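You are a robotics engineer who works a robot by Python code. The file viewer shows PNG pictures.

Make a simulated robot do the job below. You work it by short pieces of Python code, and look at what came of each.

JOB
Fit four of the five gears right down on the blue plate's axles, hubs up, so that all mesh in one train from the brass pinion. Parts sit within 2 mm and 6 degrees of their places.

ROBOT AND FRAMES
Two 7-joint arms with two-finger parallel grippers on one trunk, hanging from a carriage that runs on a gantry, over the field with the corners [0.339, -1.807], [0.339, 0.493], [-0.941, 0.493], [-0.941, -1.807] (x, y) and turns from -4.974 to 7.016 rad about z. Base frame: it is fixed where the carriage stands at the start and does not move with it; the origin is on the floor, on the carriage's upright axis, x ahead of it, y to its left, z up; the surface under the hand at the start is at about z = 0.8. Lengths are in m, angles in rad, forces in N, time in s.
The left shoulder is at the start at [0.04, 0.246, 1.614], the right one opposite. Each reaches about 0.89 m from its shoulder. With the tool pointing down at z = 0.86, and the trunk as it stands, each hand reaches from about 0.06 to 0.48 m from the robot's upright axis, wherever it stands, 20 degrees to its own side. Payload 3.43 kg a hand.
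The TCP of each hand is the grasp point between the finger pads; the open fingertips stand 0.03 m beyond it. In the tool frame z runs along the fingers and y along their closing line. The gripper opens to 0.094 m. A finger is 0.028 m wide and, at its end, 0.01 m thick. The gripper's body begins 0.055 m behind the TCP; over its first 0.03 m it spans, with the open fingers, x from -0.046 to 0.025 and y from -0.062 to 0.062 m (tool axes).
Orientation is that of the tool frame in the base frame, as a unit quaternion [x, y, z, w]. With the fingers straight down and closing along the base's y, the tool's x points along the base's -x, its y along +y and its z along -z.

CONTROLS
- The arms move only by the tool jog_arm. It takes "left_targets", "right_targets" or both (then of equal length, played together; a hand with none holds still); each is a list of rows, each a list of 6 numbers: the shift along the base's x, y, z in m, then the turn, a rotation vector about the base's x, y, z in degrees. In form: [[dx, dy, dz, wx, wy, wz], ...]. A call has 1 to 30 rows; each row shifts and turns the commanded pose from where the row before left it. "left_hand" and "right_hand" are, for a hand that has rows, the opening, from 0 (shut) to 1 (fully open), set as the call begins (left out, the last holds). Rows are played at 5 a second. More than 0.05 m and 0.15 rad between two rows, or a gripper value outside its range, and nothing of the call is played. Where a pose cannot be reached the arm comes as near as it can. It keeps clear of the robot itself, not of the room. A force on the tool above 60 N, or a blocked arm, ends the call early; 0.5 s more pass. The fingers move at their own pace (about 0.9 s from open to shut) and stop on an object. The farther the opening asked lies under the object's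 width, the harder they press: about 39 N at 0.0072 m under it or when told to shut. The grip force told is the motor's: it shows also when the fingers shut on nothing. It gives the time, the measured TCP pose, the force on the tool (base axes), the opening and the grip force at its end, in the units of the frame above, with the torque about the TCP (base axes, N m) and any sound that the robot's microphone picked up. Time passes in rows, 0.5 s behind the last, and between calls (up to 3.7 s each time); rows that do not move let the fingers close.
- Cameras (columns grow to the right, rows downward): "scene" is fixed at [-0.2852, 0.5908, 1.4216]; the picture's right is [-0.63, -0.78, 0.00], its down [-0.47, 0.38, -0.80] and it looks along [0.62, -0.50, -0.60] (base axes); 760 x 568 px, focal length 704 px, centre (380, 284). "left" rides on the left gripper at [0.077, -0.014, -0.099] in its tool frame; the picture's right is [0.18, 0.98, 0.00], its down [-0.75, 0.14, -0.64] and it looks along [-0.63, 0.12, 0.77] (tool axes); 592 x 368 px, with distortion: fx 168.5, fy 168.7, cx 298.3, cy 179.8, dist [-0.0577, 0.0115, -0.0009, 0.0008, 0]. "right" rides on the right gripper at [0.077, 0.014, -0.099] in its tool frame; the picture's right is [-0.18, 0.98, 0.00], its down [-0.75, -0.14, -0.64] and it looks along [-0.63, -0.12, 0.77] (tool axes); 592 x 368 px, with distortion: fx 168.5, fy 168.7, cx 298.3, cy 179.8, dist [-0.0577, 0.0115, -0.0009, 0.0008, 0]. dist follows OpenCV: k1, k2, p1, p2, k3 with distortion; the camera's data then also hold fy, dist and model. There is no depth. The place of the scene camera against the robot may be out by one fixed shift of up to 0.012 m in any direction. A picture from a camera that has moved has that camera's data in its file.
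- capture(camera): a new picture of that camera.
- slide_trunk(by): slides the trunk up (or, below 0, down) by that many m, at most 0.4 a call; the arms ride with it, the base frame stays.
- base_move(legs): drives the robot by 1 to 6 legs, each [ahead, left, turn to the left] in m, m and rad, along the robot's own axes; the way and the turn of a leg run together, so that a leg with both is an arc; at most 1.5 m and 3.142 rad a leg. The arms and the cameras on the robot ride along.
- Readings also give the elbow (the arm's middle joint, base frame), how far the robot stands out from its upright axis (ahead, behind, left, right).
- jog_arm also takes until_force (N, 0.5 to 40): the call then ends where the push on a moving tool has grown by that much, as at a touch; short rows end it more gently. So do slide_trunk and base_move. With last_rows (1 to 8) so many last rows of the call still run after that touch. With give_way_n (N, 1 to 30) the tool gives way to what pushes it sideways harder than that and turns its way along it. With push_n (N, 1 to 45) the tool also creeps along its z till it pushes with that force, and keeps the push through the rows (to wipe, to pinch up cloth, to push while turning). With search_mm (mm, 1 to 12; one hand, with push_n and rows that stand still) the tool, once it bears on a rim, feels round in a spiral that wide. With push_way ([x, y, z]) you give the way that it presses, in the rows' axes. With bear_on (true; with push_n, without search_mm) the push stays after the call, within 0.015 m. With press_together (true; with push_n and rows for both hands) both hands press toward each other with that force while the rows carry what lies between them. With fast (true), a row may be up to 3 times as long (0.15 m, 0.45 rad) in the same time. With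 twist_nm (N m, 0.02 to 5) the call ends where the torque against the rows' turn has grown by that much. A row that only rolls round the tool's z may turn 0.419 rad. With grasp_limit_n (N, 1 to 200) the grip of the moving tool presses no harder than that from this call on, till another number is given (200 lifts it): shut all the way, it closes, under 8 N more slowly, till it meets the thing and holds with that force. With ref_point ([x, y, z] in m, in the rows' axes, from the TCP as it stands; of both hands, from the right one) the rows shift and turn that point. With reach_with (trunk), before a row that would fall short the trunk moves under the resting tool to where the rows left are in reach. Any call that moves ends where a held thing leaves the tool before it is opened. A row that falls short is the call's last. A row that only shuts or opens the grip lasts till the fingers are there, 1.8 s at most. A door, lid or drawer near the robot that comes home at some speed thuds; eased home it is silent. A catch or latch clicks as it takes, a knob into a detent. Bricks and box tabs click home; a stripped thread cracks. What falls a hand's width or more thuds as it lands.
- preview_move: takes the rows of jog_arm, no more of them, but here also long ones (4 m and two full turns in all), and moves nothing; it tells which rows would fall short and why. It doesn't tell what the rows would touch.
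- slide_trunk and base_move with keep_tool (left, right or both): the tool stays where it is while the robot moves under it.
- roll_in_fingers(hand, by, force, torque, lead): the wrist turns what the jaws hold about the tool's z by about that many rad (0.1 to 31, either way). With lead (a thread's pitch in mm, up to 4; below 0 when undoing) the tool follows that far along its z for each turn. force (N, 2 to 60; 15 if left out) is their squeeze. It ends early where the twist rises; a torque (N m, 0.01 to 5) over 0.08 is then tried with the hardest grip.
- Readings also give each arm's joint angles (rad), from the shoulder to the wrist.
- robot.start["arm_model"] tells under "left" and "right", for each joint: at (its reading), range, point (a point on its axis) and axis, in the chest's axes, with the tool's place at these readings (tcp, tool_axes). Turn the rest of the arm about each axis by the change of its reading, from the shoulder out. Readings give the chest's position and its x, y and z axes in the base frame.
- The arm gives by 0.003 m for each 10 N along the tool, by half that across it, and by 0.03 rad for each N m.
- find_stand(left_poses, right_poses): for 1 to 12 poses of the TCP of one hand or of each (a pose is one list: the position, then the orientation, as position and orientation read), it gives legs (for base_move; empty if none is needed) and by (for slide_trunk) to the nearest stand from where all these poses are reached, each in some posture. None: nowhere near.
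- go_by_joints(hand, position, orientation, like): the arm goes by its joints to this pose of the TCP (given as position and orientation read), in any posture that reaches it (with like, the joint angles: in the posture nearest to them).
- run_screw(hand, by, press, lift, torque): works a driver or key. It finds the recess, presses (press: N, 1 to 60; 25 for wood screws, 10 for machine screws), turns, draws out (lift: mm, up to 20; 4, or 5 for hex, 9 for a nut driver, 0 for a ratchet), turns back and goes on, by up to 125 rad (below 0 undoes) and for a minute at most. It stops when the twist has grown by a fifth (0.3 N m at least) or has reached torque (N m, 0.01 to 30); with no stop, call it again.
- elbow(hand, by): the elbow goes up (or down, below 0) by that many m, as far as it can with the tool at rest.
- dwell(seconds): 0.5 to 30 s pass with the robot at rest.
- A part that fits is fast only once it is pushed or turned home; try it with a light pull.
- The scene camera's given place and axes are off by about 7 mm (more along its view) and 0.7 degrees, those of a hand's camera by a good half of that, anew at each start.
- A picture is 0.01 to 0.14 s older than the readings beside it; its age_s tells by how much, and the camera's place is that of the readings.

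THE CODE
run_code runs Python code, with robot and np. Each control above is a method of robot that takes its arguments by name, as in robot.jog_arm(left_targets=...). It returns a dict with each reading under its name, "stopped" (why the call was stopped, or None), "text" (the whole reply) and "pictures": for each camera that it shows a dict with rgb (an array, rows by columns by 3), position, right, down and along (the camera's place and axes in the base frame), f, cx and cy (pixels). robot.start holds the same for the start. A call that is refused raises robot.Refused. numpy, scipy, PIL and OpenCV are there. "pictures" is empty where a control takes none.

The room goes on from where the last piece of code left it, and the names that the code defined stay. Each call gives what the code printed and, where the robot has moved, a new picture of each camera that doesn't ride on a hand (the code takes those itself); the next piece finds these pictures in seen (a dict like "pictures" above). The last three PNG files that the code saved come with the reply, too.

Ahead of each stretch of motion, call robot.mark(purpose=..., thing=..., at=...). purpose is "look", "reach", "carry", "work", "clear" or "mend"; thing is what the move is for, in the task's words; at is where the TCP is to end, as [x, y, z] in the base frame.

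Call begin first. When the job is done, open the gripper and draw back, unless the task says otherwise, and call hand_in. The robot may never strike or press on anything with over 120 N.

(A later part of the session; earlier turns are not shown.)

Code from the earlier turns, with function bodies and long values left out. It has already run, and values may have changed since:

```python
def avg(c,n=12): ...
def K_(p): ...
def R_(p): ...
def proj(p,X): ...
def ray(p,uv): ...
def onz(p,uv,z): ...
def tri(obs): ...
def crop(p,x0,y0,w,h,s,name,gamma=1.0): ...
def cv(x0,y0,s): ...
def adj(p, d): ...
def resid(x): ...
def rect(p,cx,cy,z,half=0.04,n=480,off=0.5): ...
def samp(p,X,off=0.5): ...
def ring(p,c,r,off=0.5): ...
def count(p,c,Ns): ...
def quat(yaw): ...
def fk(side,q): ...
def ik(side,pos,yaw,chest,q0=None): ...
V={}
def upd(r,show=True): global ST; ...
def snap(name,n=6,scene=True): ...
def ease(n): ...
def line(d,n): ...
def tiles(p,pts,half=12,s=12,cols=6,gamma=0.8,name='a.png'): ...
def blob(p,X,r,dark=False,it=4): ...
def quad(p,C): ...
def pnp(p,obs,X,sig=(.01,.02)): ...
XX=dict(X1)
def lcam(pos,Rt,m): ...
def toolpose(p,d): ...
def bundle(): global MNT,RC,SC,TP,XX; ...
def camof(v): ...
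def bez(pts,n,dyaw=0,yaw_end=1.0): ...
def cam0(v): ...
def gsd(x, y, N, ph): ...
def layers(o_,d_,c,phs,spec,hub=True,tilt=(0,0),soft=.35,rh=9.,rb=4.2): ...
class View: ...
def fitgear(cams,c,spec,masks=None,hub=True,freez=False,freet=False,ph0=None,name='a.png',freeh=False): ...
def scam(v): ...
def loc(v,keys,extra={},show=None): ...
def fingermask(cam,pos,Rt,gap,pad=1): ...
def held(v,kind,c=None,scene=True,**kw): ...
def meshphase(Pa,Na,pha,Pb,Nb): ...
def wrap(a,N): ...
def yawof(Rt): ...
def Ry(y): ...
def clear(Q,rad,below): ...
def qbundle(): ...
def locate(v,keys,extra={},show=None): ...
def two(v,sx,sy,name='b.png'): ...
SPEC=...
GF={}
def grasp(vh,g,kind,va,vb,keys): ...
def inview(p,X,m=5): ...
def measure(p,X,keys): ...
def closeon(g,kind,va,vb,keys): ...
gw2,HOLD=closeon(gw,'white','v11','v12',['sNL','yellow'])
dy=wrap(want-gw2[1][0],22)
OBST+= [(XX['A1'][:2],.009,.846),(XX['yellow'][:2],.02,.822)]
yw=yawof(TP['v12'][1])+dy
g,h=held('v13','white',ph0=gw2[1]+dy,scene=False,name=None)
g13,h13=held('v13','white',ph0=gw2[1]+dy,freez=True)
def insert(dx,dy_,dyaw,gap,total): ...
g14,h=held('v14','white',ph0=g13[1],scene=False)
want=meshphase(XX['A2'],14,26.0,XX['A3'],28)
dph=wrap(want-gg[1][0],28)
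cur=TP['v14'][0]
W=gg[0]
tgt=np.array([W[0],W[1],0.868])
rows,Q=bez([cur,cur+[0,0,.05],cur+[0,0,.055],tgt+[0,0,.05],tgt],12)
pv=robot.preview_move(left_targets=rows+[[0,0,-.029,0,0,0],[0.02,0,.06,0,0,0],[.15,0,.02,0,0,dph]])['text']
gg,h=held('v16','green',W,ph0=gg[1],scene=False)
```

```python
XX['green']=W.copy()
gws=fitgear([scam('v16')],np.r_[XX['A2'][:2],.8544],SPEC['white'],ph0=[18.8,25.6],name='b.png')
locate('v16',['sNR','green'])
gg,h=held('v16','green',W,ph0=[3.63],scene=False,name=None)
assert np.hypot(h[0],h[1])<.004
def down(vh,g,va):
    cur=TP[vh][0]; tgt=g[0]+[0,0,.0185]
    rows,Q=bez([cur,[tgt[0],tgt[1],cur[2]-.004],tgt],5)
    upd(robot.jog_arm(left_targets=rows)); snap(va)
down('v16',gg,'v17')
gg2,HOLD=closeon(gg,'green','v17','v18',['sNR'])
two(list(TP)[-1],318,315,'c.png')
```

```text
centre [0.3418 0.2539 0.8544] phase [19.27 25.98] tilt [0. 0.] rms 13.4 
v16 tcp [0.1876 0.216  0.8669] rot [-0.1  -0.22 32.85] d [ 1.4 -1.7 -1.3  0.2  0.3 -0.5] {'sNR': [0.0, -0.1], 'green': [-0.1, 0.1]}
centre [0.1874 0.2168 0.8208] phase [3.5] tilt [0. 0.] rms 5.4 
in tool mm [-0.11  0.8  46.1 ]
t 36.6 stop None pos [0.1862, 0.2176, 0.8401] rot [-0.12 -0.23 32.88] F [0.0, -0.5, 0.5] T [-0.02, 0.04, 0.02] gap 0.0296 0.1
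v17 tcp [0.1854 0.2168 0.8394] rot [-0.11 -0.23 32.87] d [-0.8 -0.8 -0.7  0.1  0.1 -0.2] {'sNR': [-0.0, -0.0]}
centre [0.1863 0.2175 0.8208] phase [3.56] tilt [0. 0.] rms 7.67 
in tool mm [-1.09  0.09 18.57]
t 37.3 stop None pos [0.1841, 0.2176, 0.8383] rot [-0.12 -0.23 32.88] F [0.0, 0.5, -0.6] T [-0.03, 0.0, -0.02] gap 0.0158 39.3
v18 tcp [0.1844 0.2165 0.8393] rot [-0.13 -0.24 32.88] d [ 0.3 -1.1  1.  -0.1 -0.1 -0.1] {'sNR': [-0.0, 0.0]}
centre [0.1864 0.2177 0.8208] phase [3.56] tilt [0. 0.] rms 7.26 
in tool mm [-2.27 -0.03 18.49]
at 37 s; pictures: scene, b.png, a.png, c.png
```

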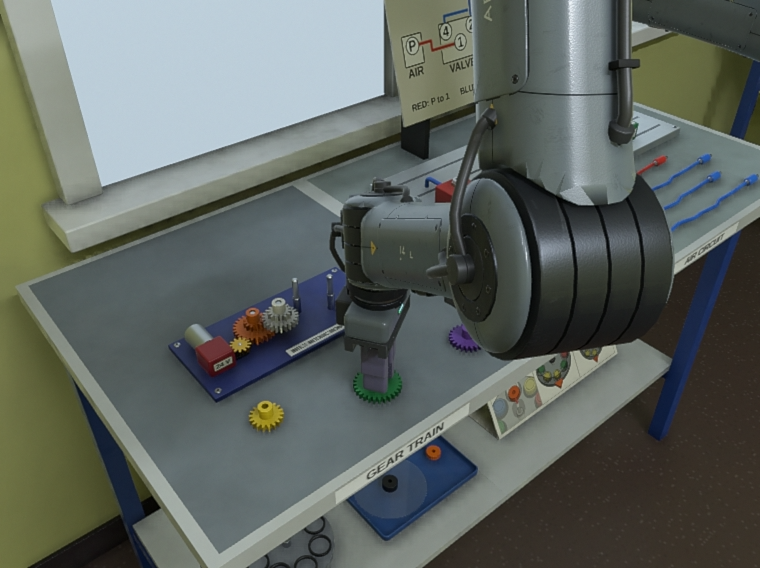

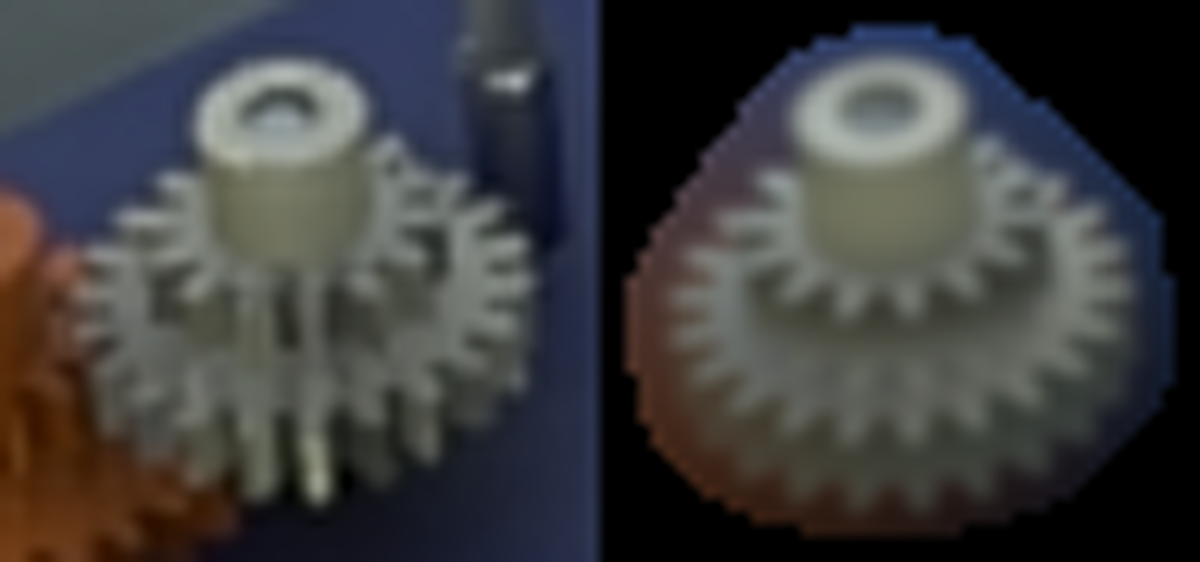

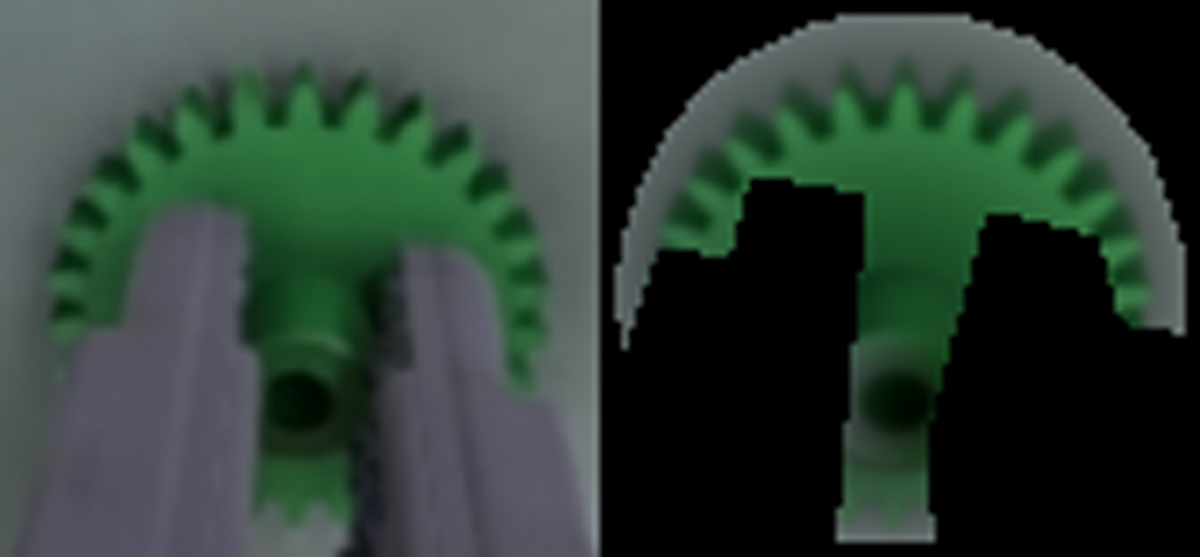

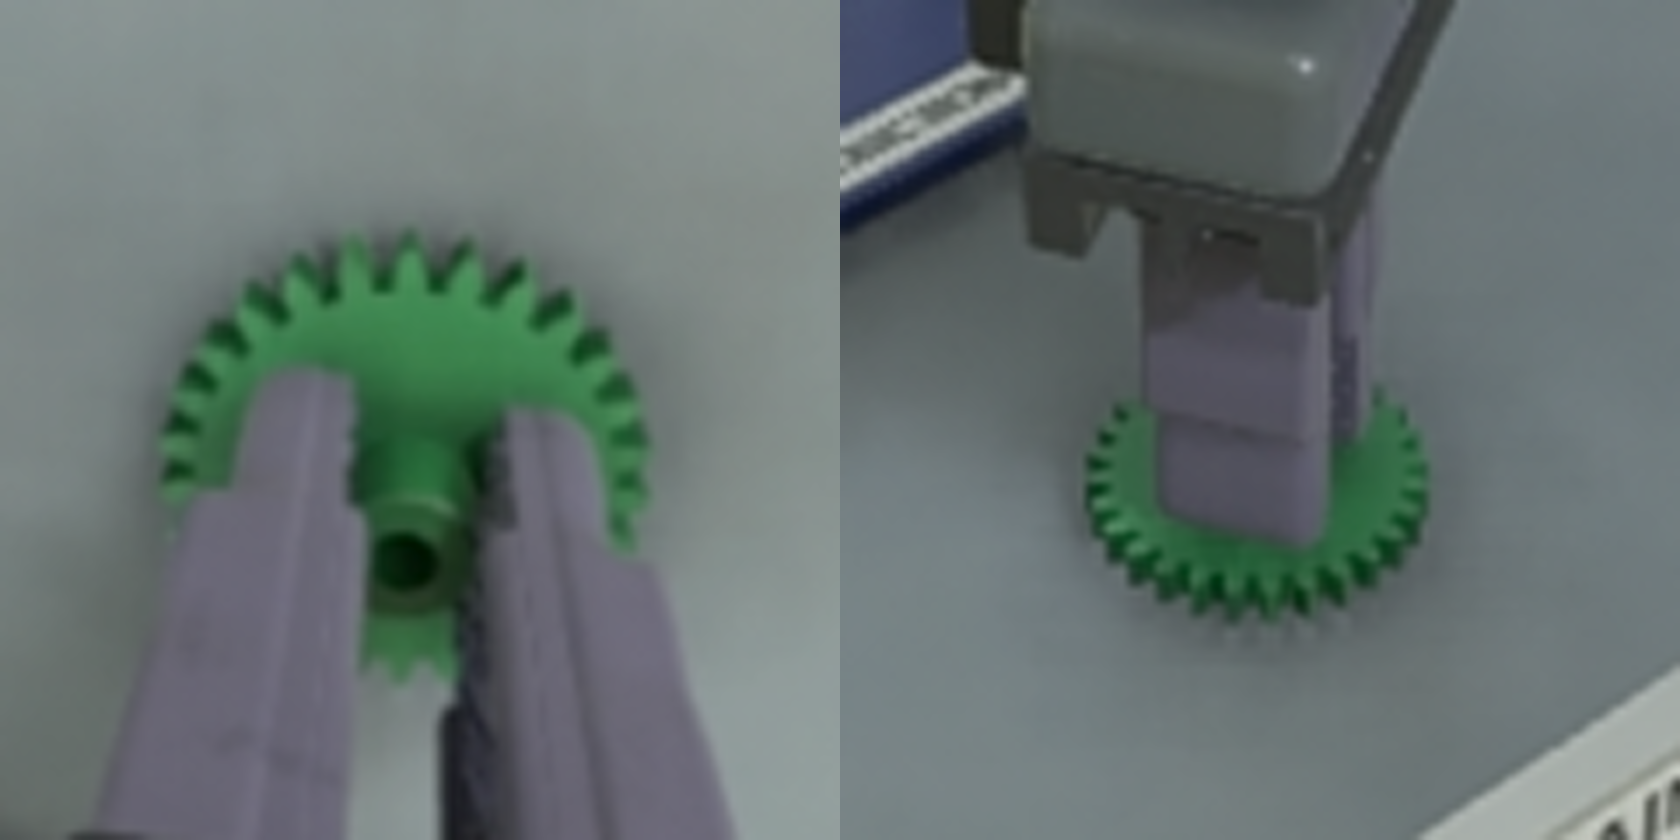

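```python
want=meshphase(XX['A2'],14,25.7,XX['A3'],28); dy=wrap(want-gg2[1][0],28); print(want,dy)
OBST+= [(XX['A2'][:2],.009,.856),(XX['A2'][:2],.024,.841)]
cur=TP['v18'][0]+(gg[0]-gg2[0]); yw=yawof(TP['v18'][1])+dy
tgt=XX['A3']-Ry(yw)@(HOLD+[0,0,.0235])+[0,0,.009]
rows,Q=bez([cur,cur+[0,0,.08],tgt+[0,0,.045],tgt],13,dy,0.8); print(Q,clear(Q,.030,.0425))
pv=robot.preview_move(left_targets=rows+[[0,0,-.04,0,0,0]])['text']; print(pv)
assert clear(Q,.030,.0425).min()>5 and 'short' not in pv
robot.mark(purpose='carry',thing='green gear to the third axle',at=[float(tgt[0]),float(tgt[1]),0.873])
upd(robot.jog_arm(left_targets=rows)); snap('v19'); print(tgt)
crop(V['v19'],0,0,592,368,3,'c.png'); two('v19',230,230)
o19=locate('v19',['A4','sNL','sNR','sFR','label','yellow'])
g,h=held('v19','green',ph0=gg2[1]+dy,scene=False,name=None); print('off',(g[0]-XX['A3'])*1e3)
g19,h19=held('v19','green',ph0=gg2[1]+dy,freez=True); print('off',(g19[0]-XX['A3'])*1e3,wrap(g19[1][0]-want,28))
```

```text
11.896478041056582 -4.516903910143835
[[0.1854 0.2156 0.8393]
 [0.1856 0.2156 0.8431]
 [0.1873 0.2156 0.8534]
 [0.1934 0.2155 0.8682]
 [0.2057 0.2155 0.8843]
 [0.2236 0.2154 0.8993]
 [0.2454 0.2153 0.9119]
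 [0.2693 0.2152 0.9216]
 [0.2937 0.2151 0.928 ]
 [0.3169 0.215  0.9309]
 [0.3371 0.2149 0.9298]
 [0.3519 0.2149 0.924 ]
 [0.3577 0.2148 0.9155]
 [0.3582 0.2148 0.9117]] [34.4 16.3  6.7  8.8 67.1 30.7 84.  13.2 28.2]
every row is in reach
t 40.2 stop None pos [0.36, 0.2182, 0.9129] rot [-0.23  0.   28.35] F [0.4, 0.3, 0.5] T [0.0, 0.01, -0.03] gap 0.0158 38.6
[0.3582 0.2148 0.9117]
v19 tcp [0.3596 0.2163 0.9123] rot [-0.23 -0.01 28.31] d [-0.4 -1.9 -0.6  0.  -0.1 -0.7] {'A4': [0.1, -0.0], 'sNL': [-0.0, 0.5], 'sFR': [0.1, 0.0], 'yellow': [-0.0, -0.0], 'l1': [0.0, 0.0], 'l2': [0.0, 0.0], 'l3': [-0.1, -0.1], 'l4': [-0.0, -0.1]}
centre [0.3619 0.2171 0.8938] phase [-1.35] tilt [0. 0.] rms 13.77 
in tool mm [-2.38 -0.3  18.49]
off [ 1.7105  1.2529 33.0566]
centre [0.3618 0.2171 0.8938] phase [-1.19] tilt [0. 0.] rms 12.51 
in tool mm [-2.33 -0.26 18.51]
off [ 1.6503  1.2625 33.0417] -0.22871211451395723
at 40 s; pictures: scene, c.png, b.png, a.png
```

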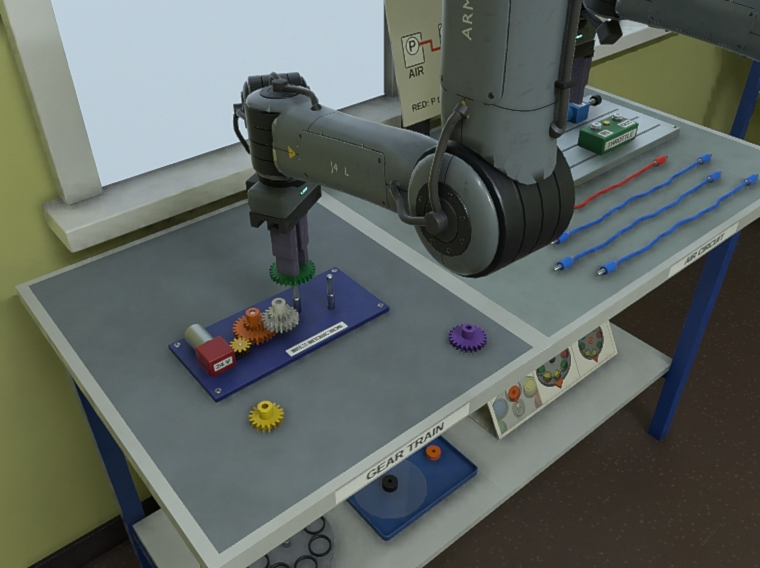

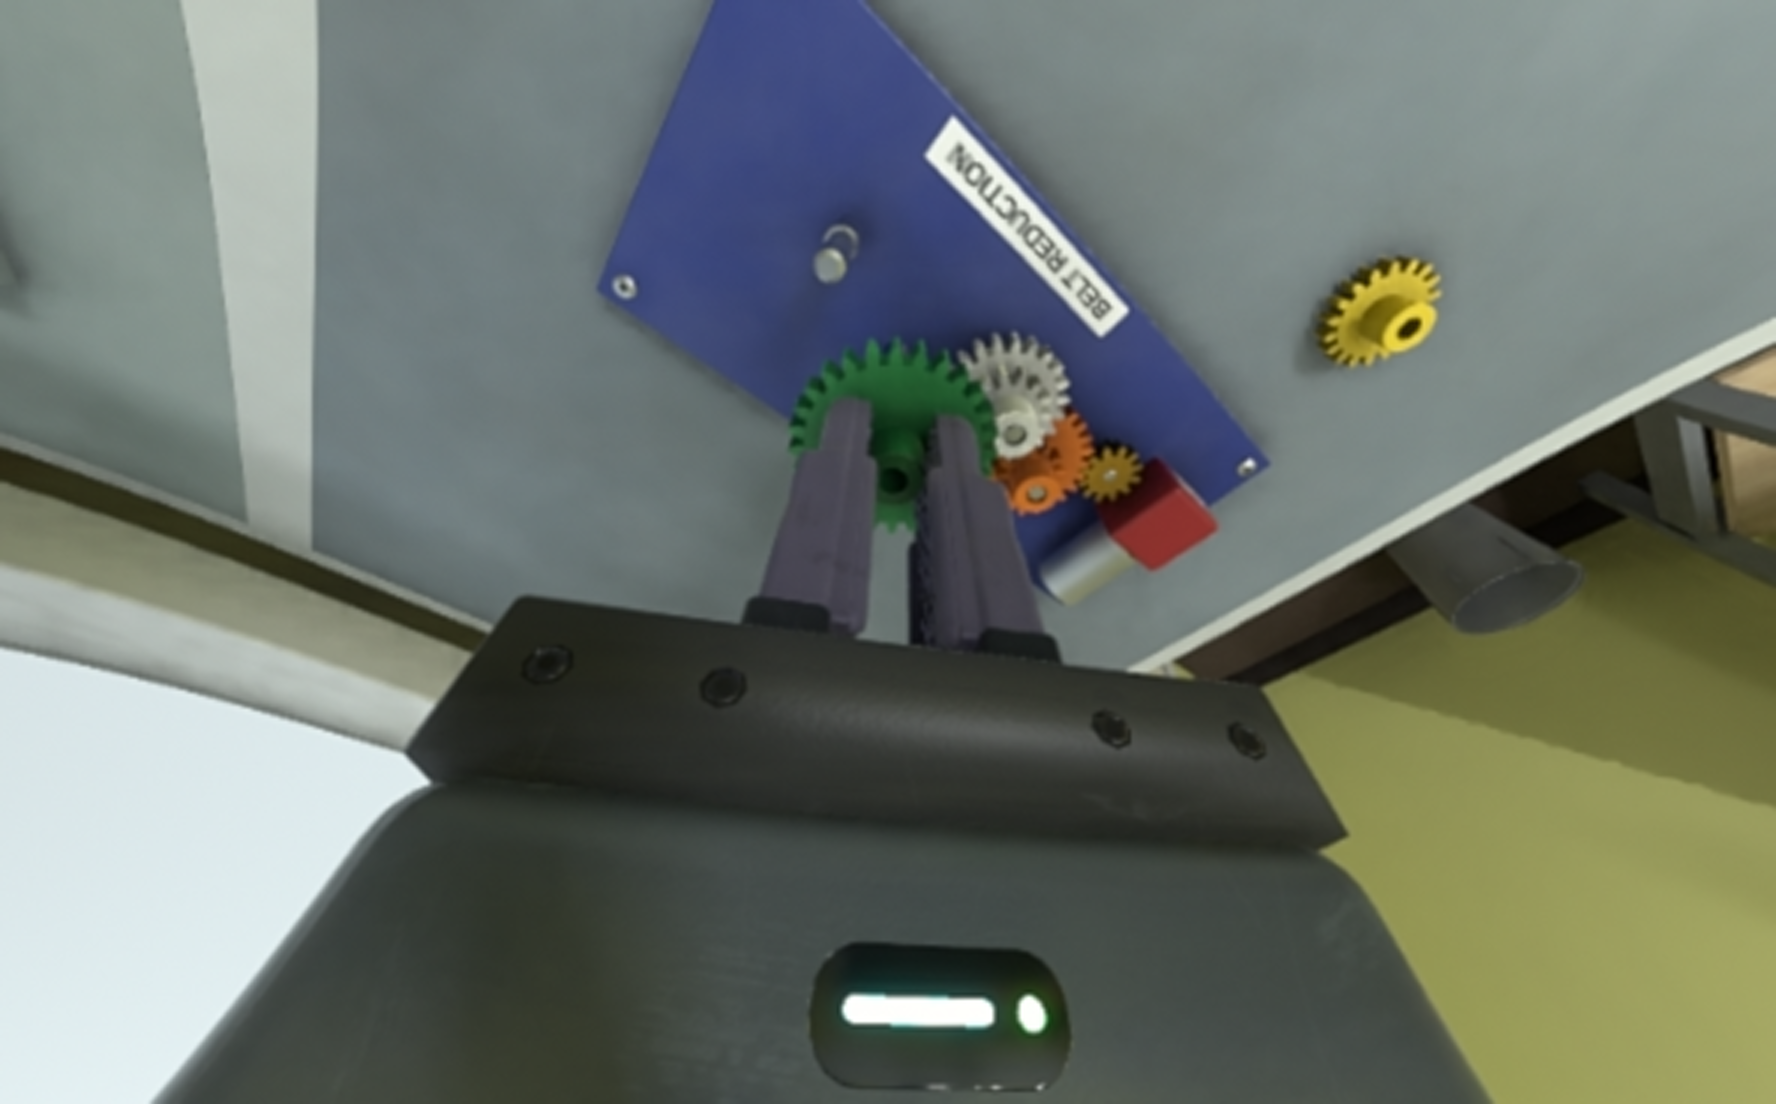

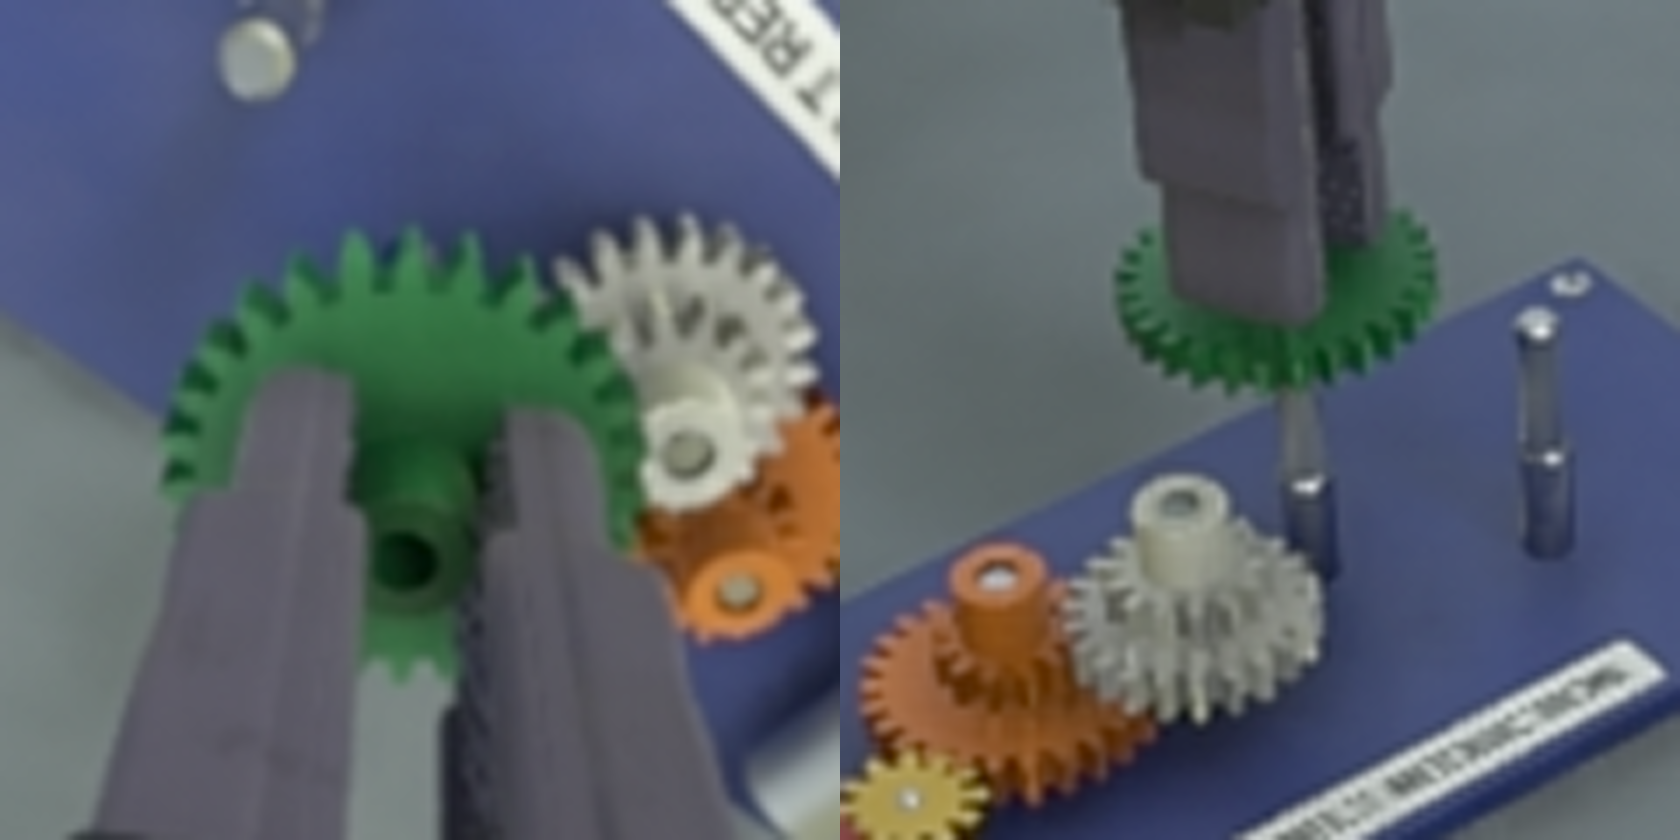

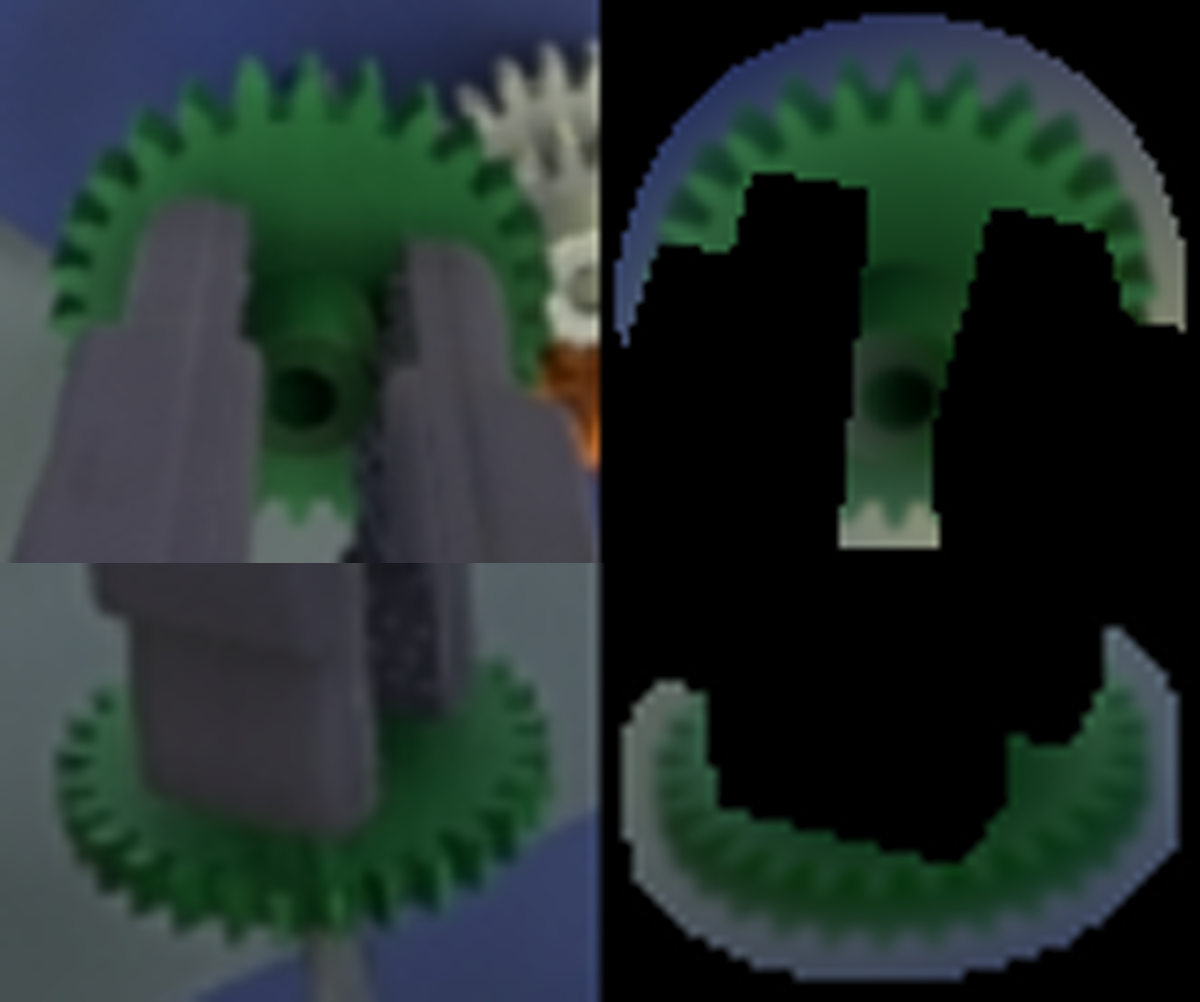

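```python
HOLD=np.array([-.0023,-.0001,.0185])
def offs(v,ax,H):
    pos,Rt=TP[v]; o=(pos+Rt@(HOLD+[0,0,H]))-XX[ax]; print('off',(o*1e3).round(2)); return o
o=offs('v19','A3',.0235); pos=TP['v19'][0]; tgt=pos-o+[0,0,.0045]
rows,Q=bez([pos,[tgt[0],tgt[1],pos[2]-.002],tgt],2,0.15)
upd(robot.jog_arm(left_targets=rows)); snap('v20'); K3=['A4','sNL','sFR','label','yellow']; locate('v20',K3)
o=offs('v20','A3',.0235)
if np.hypot(*o[:2])<.001:
    insert(-o[0]*.8,-o[1]*.8,0,o[2],TP['v20'][0][2]-0.8730+.0042)
    snap('v21'); locate('v21',K3)
    g21,h=held('v21','green',ph0=g19[1],scene=False); print('off',(g21[0]-XX['A3'])*1e3)
    two('v21',230,245)
```

```text
off [1.57 1.3  9.55]
t 41.0 stop None pos [0.3568, 0.2165, 0.9066] rot [-0.23  0.   28.49] F [0.9, 0.1, -0.3] T [0.01, -0.04, 0.0] gap 0.0158 38.8
v20 tcp [0.3575 0.2154 0.9072] rot [-0.24  0.01 28.37] d [ 0.7 -1.1  0.6 -0.3  0.2 -2. ] {'A4': [0.1, 0.3], 'sNL': [0.0, 0.4], 'sFR': [0.0, -0.1], 'yellow': [-0.1, 0.0], 'l1': [0.0, 0.0], 'l2': [0.0, 0.0], 'l3': [-0.1, -0.2], 'l4': [-0.1, -0.2]}
off [-0.57  0.32  4.49]
14 rows
t 44.5 stop stopped in row 14 (left hand): the force on the tool changed by as much as was asked; the commanded pose now lies on the row's line, as far along as the tool got pos [0.3577, 0.2173, 0.8716] rot [-0.23  0.   28.35] F [0.0, -0.6, -0.3] T [-0.03, -0.03, 0.03] gap 0.0158 39.0
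v21 tcp [0.3585 0.2149 0.8723] rot [-0.25  0.02 28.31] d [ 0.8 -2.4  0.7 -0.5  0.3 -0.7] {'A4': [0.2, 0.4], 'sNL': [-0.1, 0.5], 'sFR': [0.1, -0.1], 'yellow': [-0.0, -0.0], 'l1': [0.1, 0.0], 'l2': [0.0, 0.0], 'l3': [-0.1, -0.3], 'l4': [-0.2, -0.2]}
centre [0.3604 0.2159 0.8538] phase [-0.82] tilt [0. 0.] rms 13.04 
in tool mm [-2.22  0.05 18.5 ]
off [ 0.2811  0.0617 -6.9308]
at 45 s; pictures: scene, a.png, b.png
```

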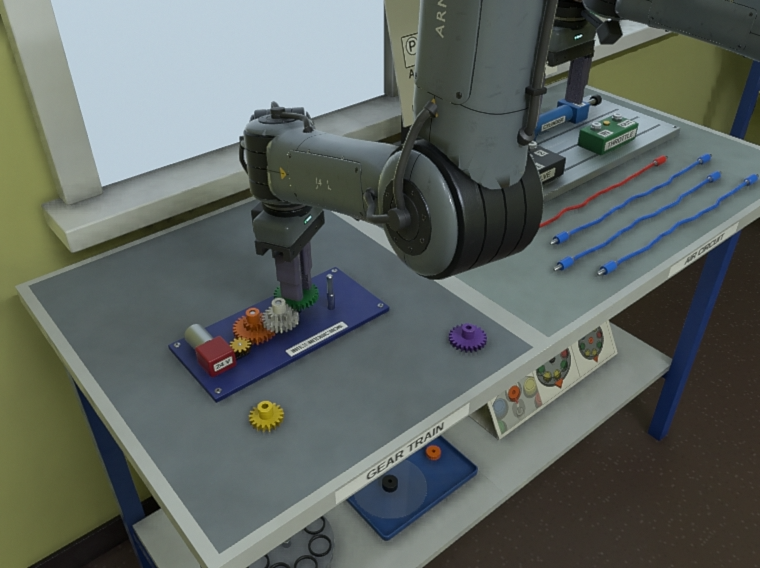

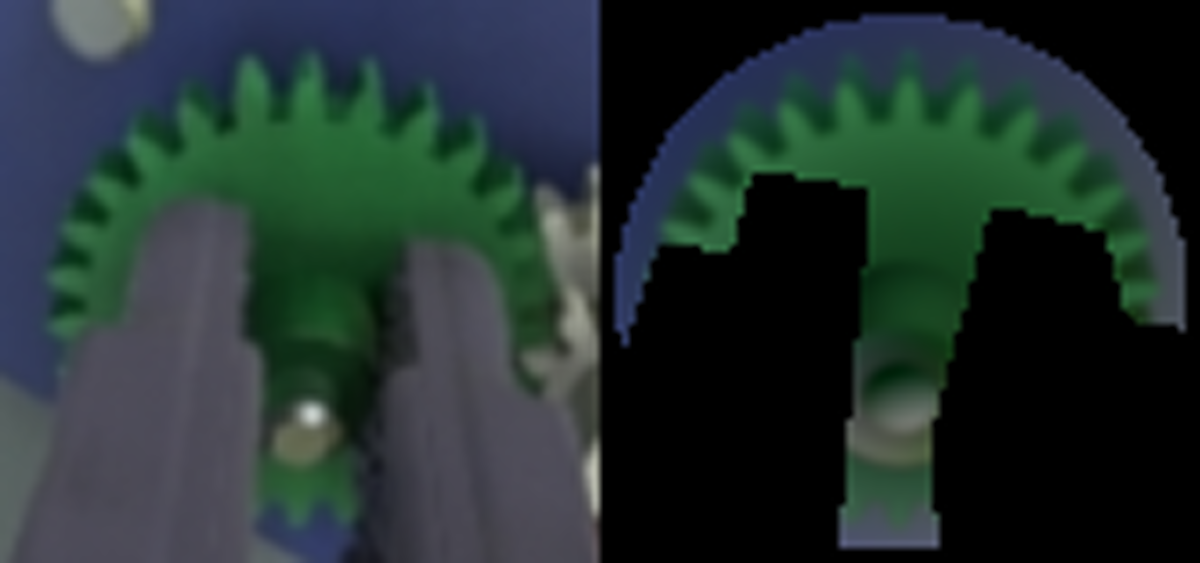

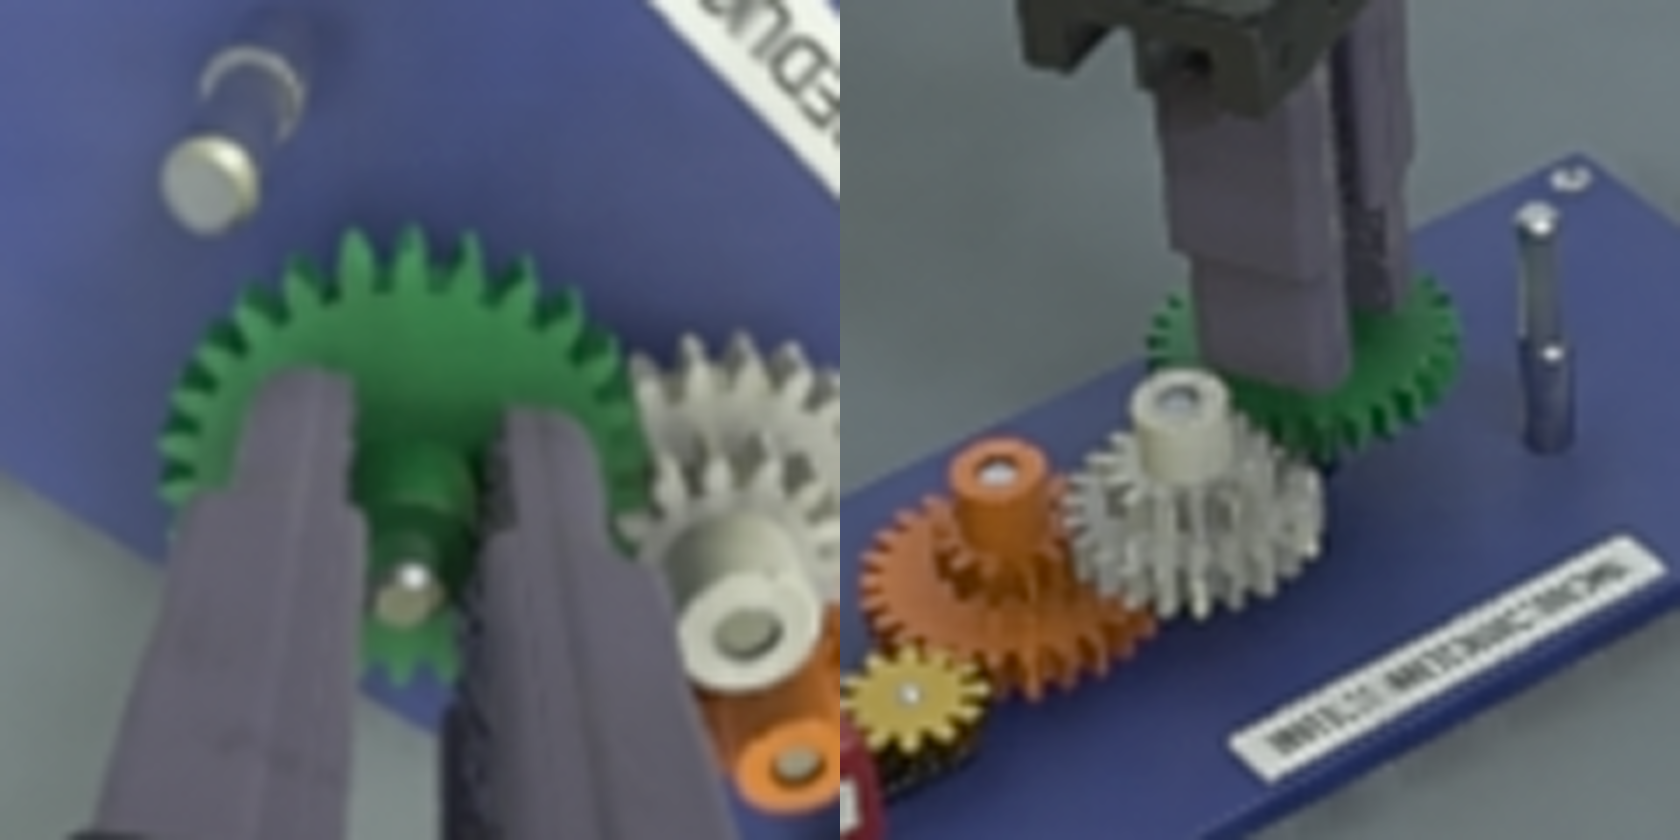

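```python
gy=fitgear([scam('v21')],GF['yellow'][0],SPEC['yellow'],ph0=GF['yellow'][1],name=None)
cur=TP['v21'][0]; W=gy[0]; tgt=np.array([W[0],W[1],0.868])
rows,Q=bez([cur,cur+[0,0,.065],cur+[0,0,.07],tgt+[0,0,.055],tgt],13); print(Q)
pv=robot.preview_move(left_targets=rows+[[0,0,-.029,0,0,0],[0.02,-.02,.06,0,0,0],[.09,-.15,.02,0,0,0]])['text']; print(pv); assert 'short' not in pv
robot.mark(purpose='clear',thing='green gear',at=cur.tolist())
upd(robot.jog_arm(left_targets=[[0]*6],left_hand=0.31)); snap('v22')
robot.mark(purpose='reach',thing='yellow gear',at=[float(W[0]),float(W[1]),0.839])
upd(robot.jog_arm(left_targets=rows)); snap('v23'); print(tgt)
crop(V['v23'],0,0,592,368,3,'c.png'); two('v22',230,245)
locate('v22',K3)
g22,_=held('v22','green',np.r_[XX['A3'][:2],.854],ph0=g21[1],freez=True,name=None)
locate('v23',['yellow'])
gy,h=held('v23','yellow',W,ph0=gy[1],scene=False)
```

```text
centre [0.229  0.349  0.8208] phase [16.57] tilt [0. 0.] rms 8.53 
[[0.3585 0.2149 0.8723]
 [0.3585 0.2149 0.8765]
 [0.3584 0.2151 0.8881]
 [0.3566 0.2169 0.9055]
 [0.3468 0.2271 0.922 ]
 [0.3294 0.2451 0.9274]
 [0.3101 0.2651 0.9262]
 [0.2905 0.2853 0.9216]
 [0.2718 0.3046 0.9146]
 [0.2551 0.322  0.9055]
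 [0.2415 0.336  0.8947]
 [0.2326 0.3452 0.8826]
 [0.2293 0.3487 0.8721]
 [0.229  0.349  0.868 ]]
every row is in reach
t 45.3 stop None pos [0.3576, 0.2173, 0.8715] rot [-0.23  0.   28.35] F [0.2, -1.0, 0.5] T [-0.02, 0.01, 0.04] gap 0.0285 0.1
t 48.4 stop None pos [0.228, 0.3504, 0.867] rot [-0.23  0.   28.35] F [-0.7, 0.5, -0.1] T [0.02, 0.0, -0.03] gap 0.0285 0.0
[0.229 0.349 0.868]
v22 tcp [0.3585 0.2149 0.8723] rot [-0.26  0.02 28.31] d [ 0.9 -2.4  0.8 -0.5  0.2 -0.7] {'A4': [0.1, 0.4], 'sNL': [-0.1, 0.4], 'sFR': [0.1, -0.1], 'yellow': [-0.0, -0.0], 'l1': [0.1, 0.0], 'l2': [0.1, 0.1], 'l3': [-0.1, -0.4], 'l4': [-0.2, -0.2]}
centre [0.3605 0.2158 0.8545] phase [-1.1] tilt [0. 0.] rms 14.5 
in tool mm [-2.23 -0.07 17.73]
v23 tcp [0.2288 0.3484 0.867 ] rot [-0.24 -0.   28.35] d [ 0.8 -2.  -0.  -0.1 -0.  -0. ] {'yellow': [-0.0, -0.0]}
centre [0.2291 0.3495 0.8208] phase [16.34] tilt [0. 0.] rms 8.27 
in tool mm [-0.79  1.01 46.19]
at 48 s; pictures: scene, c.png, b.png, a.png
```

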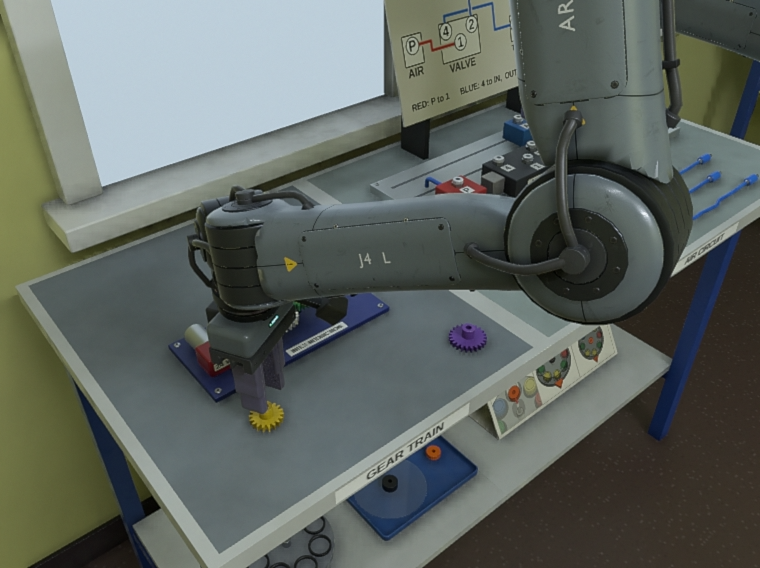

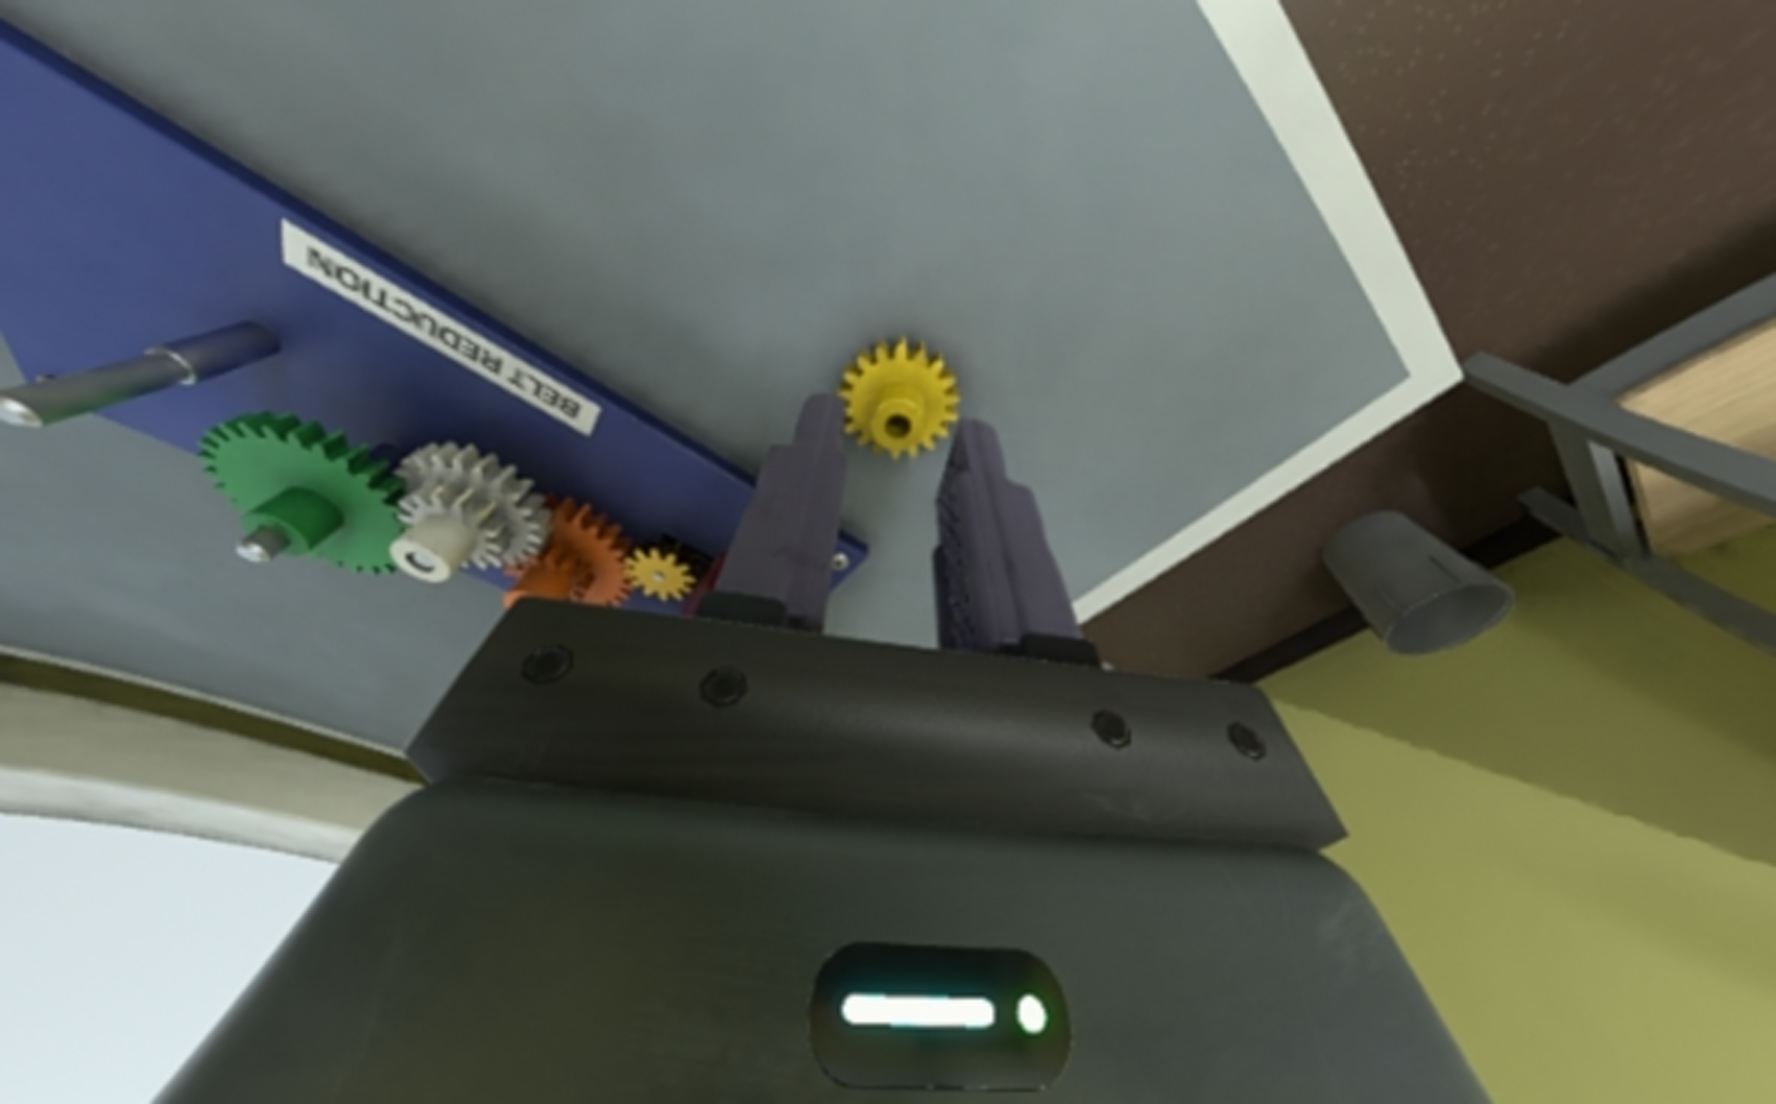

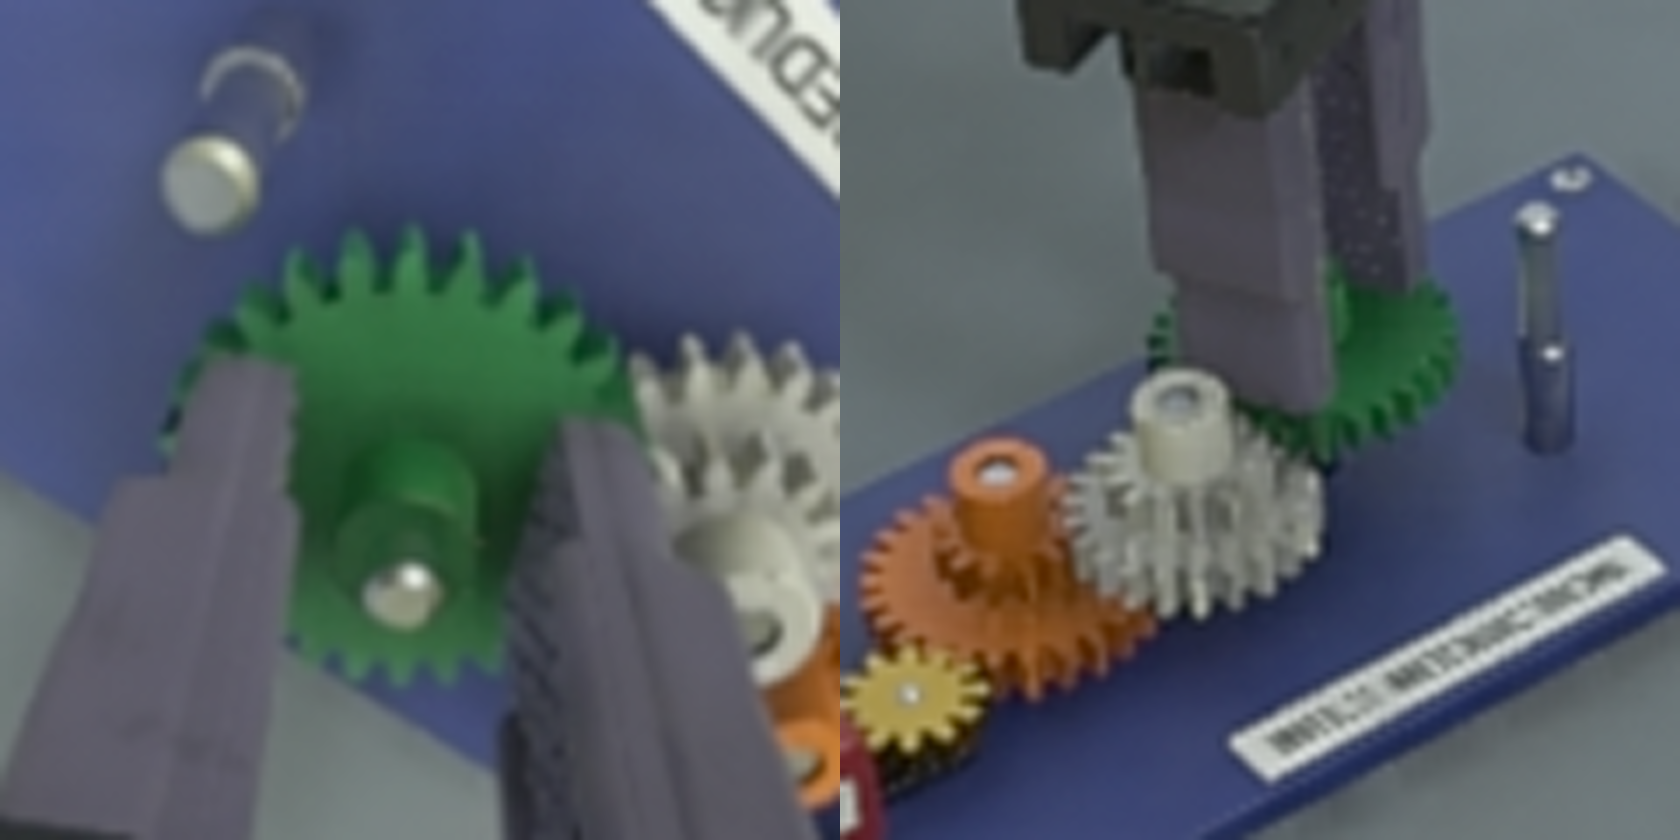

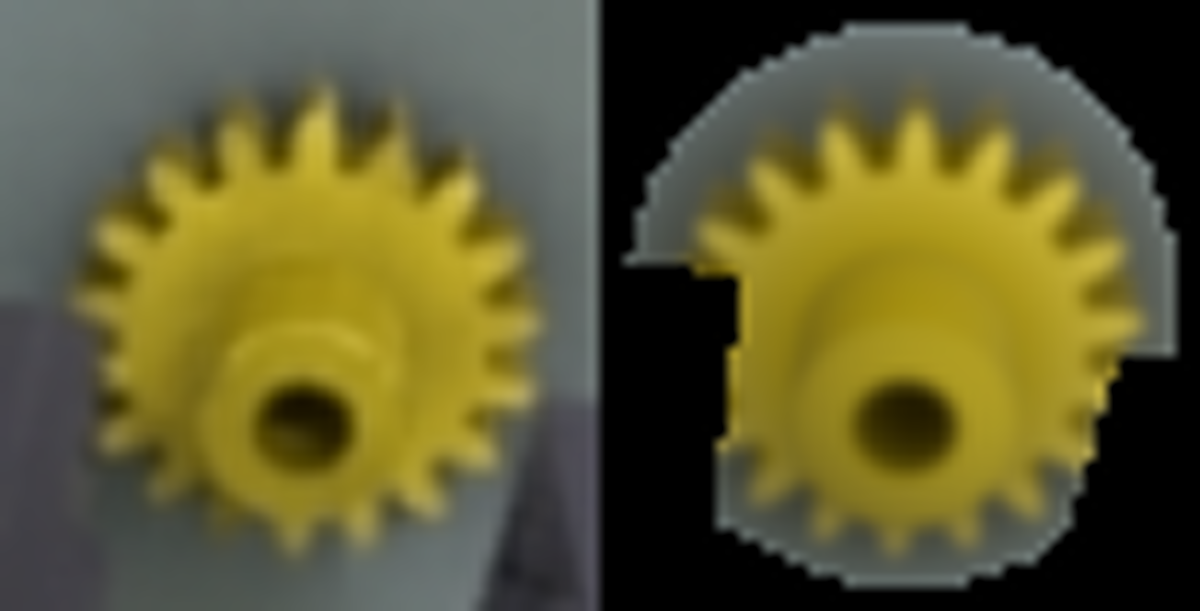

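```python
locate('v23',['yellow','label'])
gy,h=held('v23','yellow',W,ph0=gy[1],scene=False,name=None)
down('v23',gy,'v24')
gy2,HOLD=closeon(gy,'yellow','v24','v25',['label'])
two(list(TP)[-1],205,345,'c.png')
```

```text
v23 tcp [0.2286 0.3484 0.8674] rot [-0.24 -0.   28.32] d [ 0.6 -2.   0.4 -0.1 -0.  -0.5] {'yellow': [-0.2, -0.0], 'l1': [0.1, 0.0], 'l2': [0.1, 0.1], 'l3': [-0.0, -0.1], 'l4': [-0.0, -0.0]}
centre [0.229  0.3496 0.8208] phase [16.3] tilt [0. 0.] rms 8.34 
in tool mm [-0.96  1.04 46.58]
t 49.6 stop None pos [0.2295, 0.3513, 0.839] rot [-0.23  0.   28.35] F [-0.9, -0.7, 0.3] T [-0.01, -0.01, 0.0] gap 0.0285 0.1
v24 tcp [0.2289 0.3499 0.8392] rot [-0.21 -0.01 28.27] d [-0.6 -1.4  0.2  0.5 -0.1 -1.3] {'l1': [-0.1, 0.1], 'l2': [-0.0, 0.0], 'l3': [0.1, -0.0], 'l4': [-0.0, -0.2]}
centre [0.2291 0.3499 0.8208] phase [15.63] tilt [0. 0.] rms 8.4 
in tool mm [-0.23  0.01 18.44]
t 50.4 stop None pos [0.2295, 0.3513, 0.839] rot [-0.23  0.   28.35] F [0.5, -0.1, -0.3] T [-0.01, -0.01, -0.04] gap 0.0148 39.1
v25 tcp [0.2288 0.3499 0.8393] rot [-0.21 -0.01 28.28] d [-0.7 -1.4  0.3  0.4 -0.  -1.2] {'l1': [-0.0, 0.1], 'l2': [-0.0, 0.1], 'l3': [0.1, -0.0], 'l4': [-0.0, -0.2]}
centre [0.2288 0.35   0.8208] phase [16.4] tilt [0. 0.] rms 7.57 
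in tool mm [-0.01  0.2  18.53]
at 50 s; pictures: scene, a.png, c.png
```

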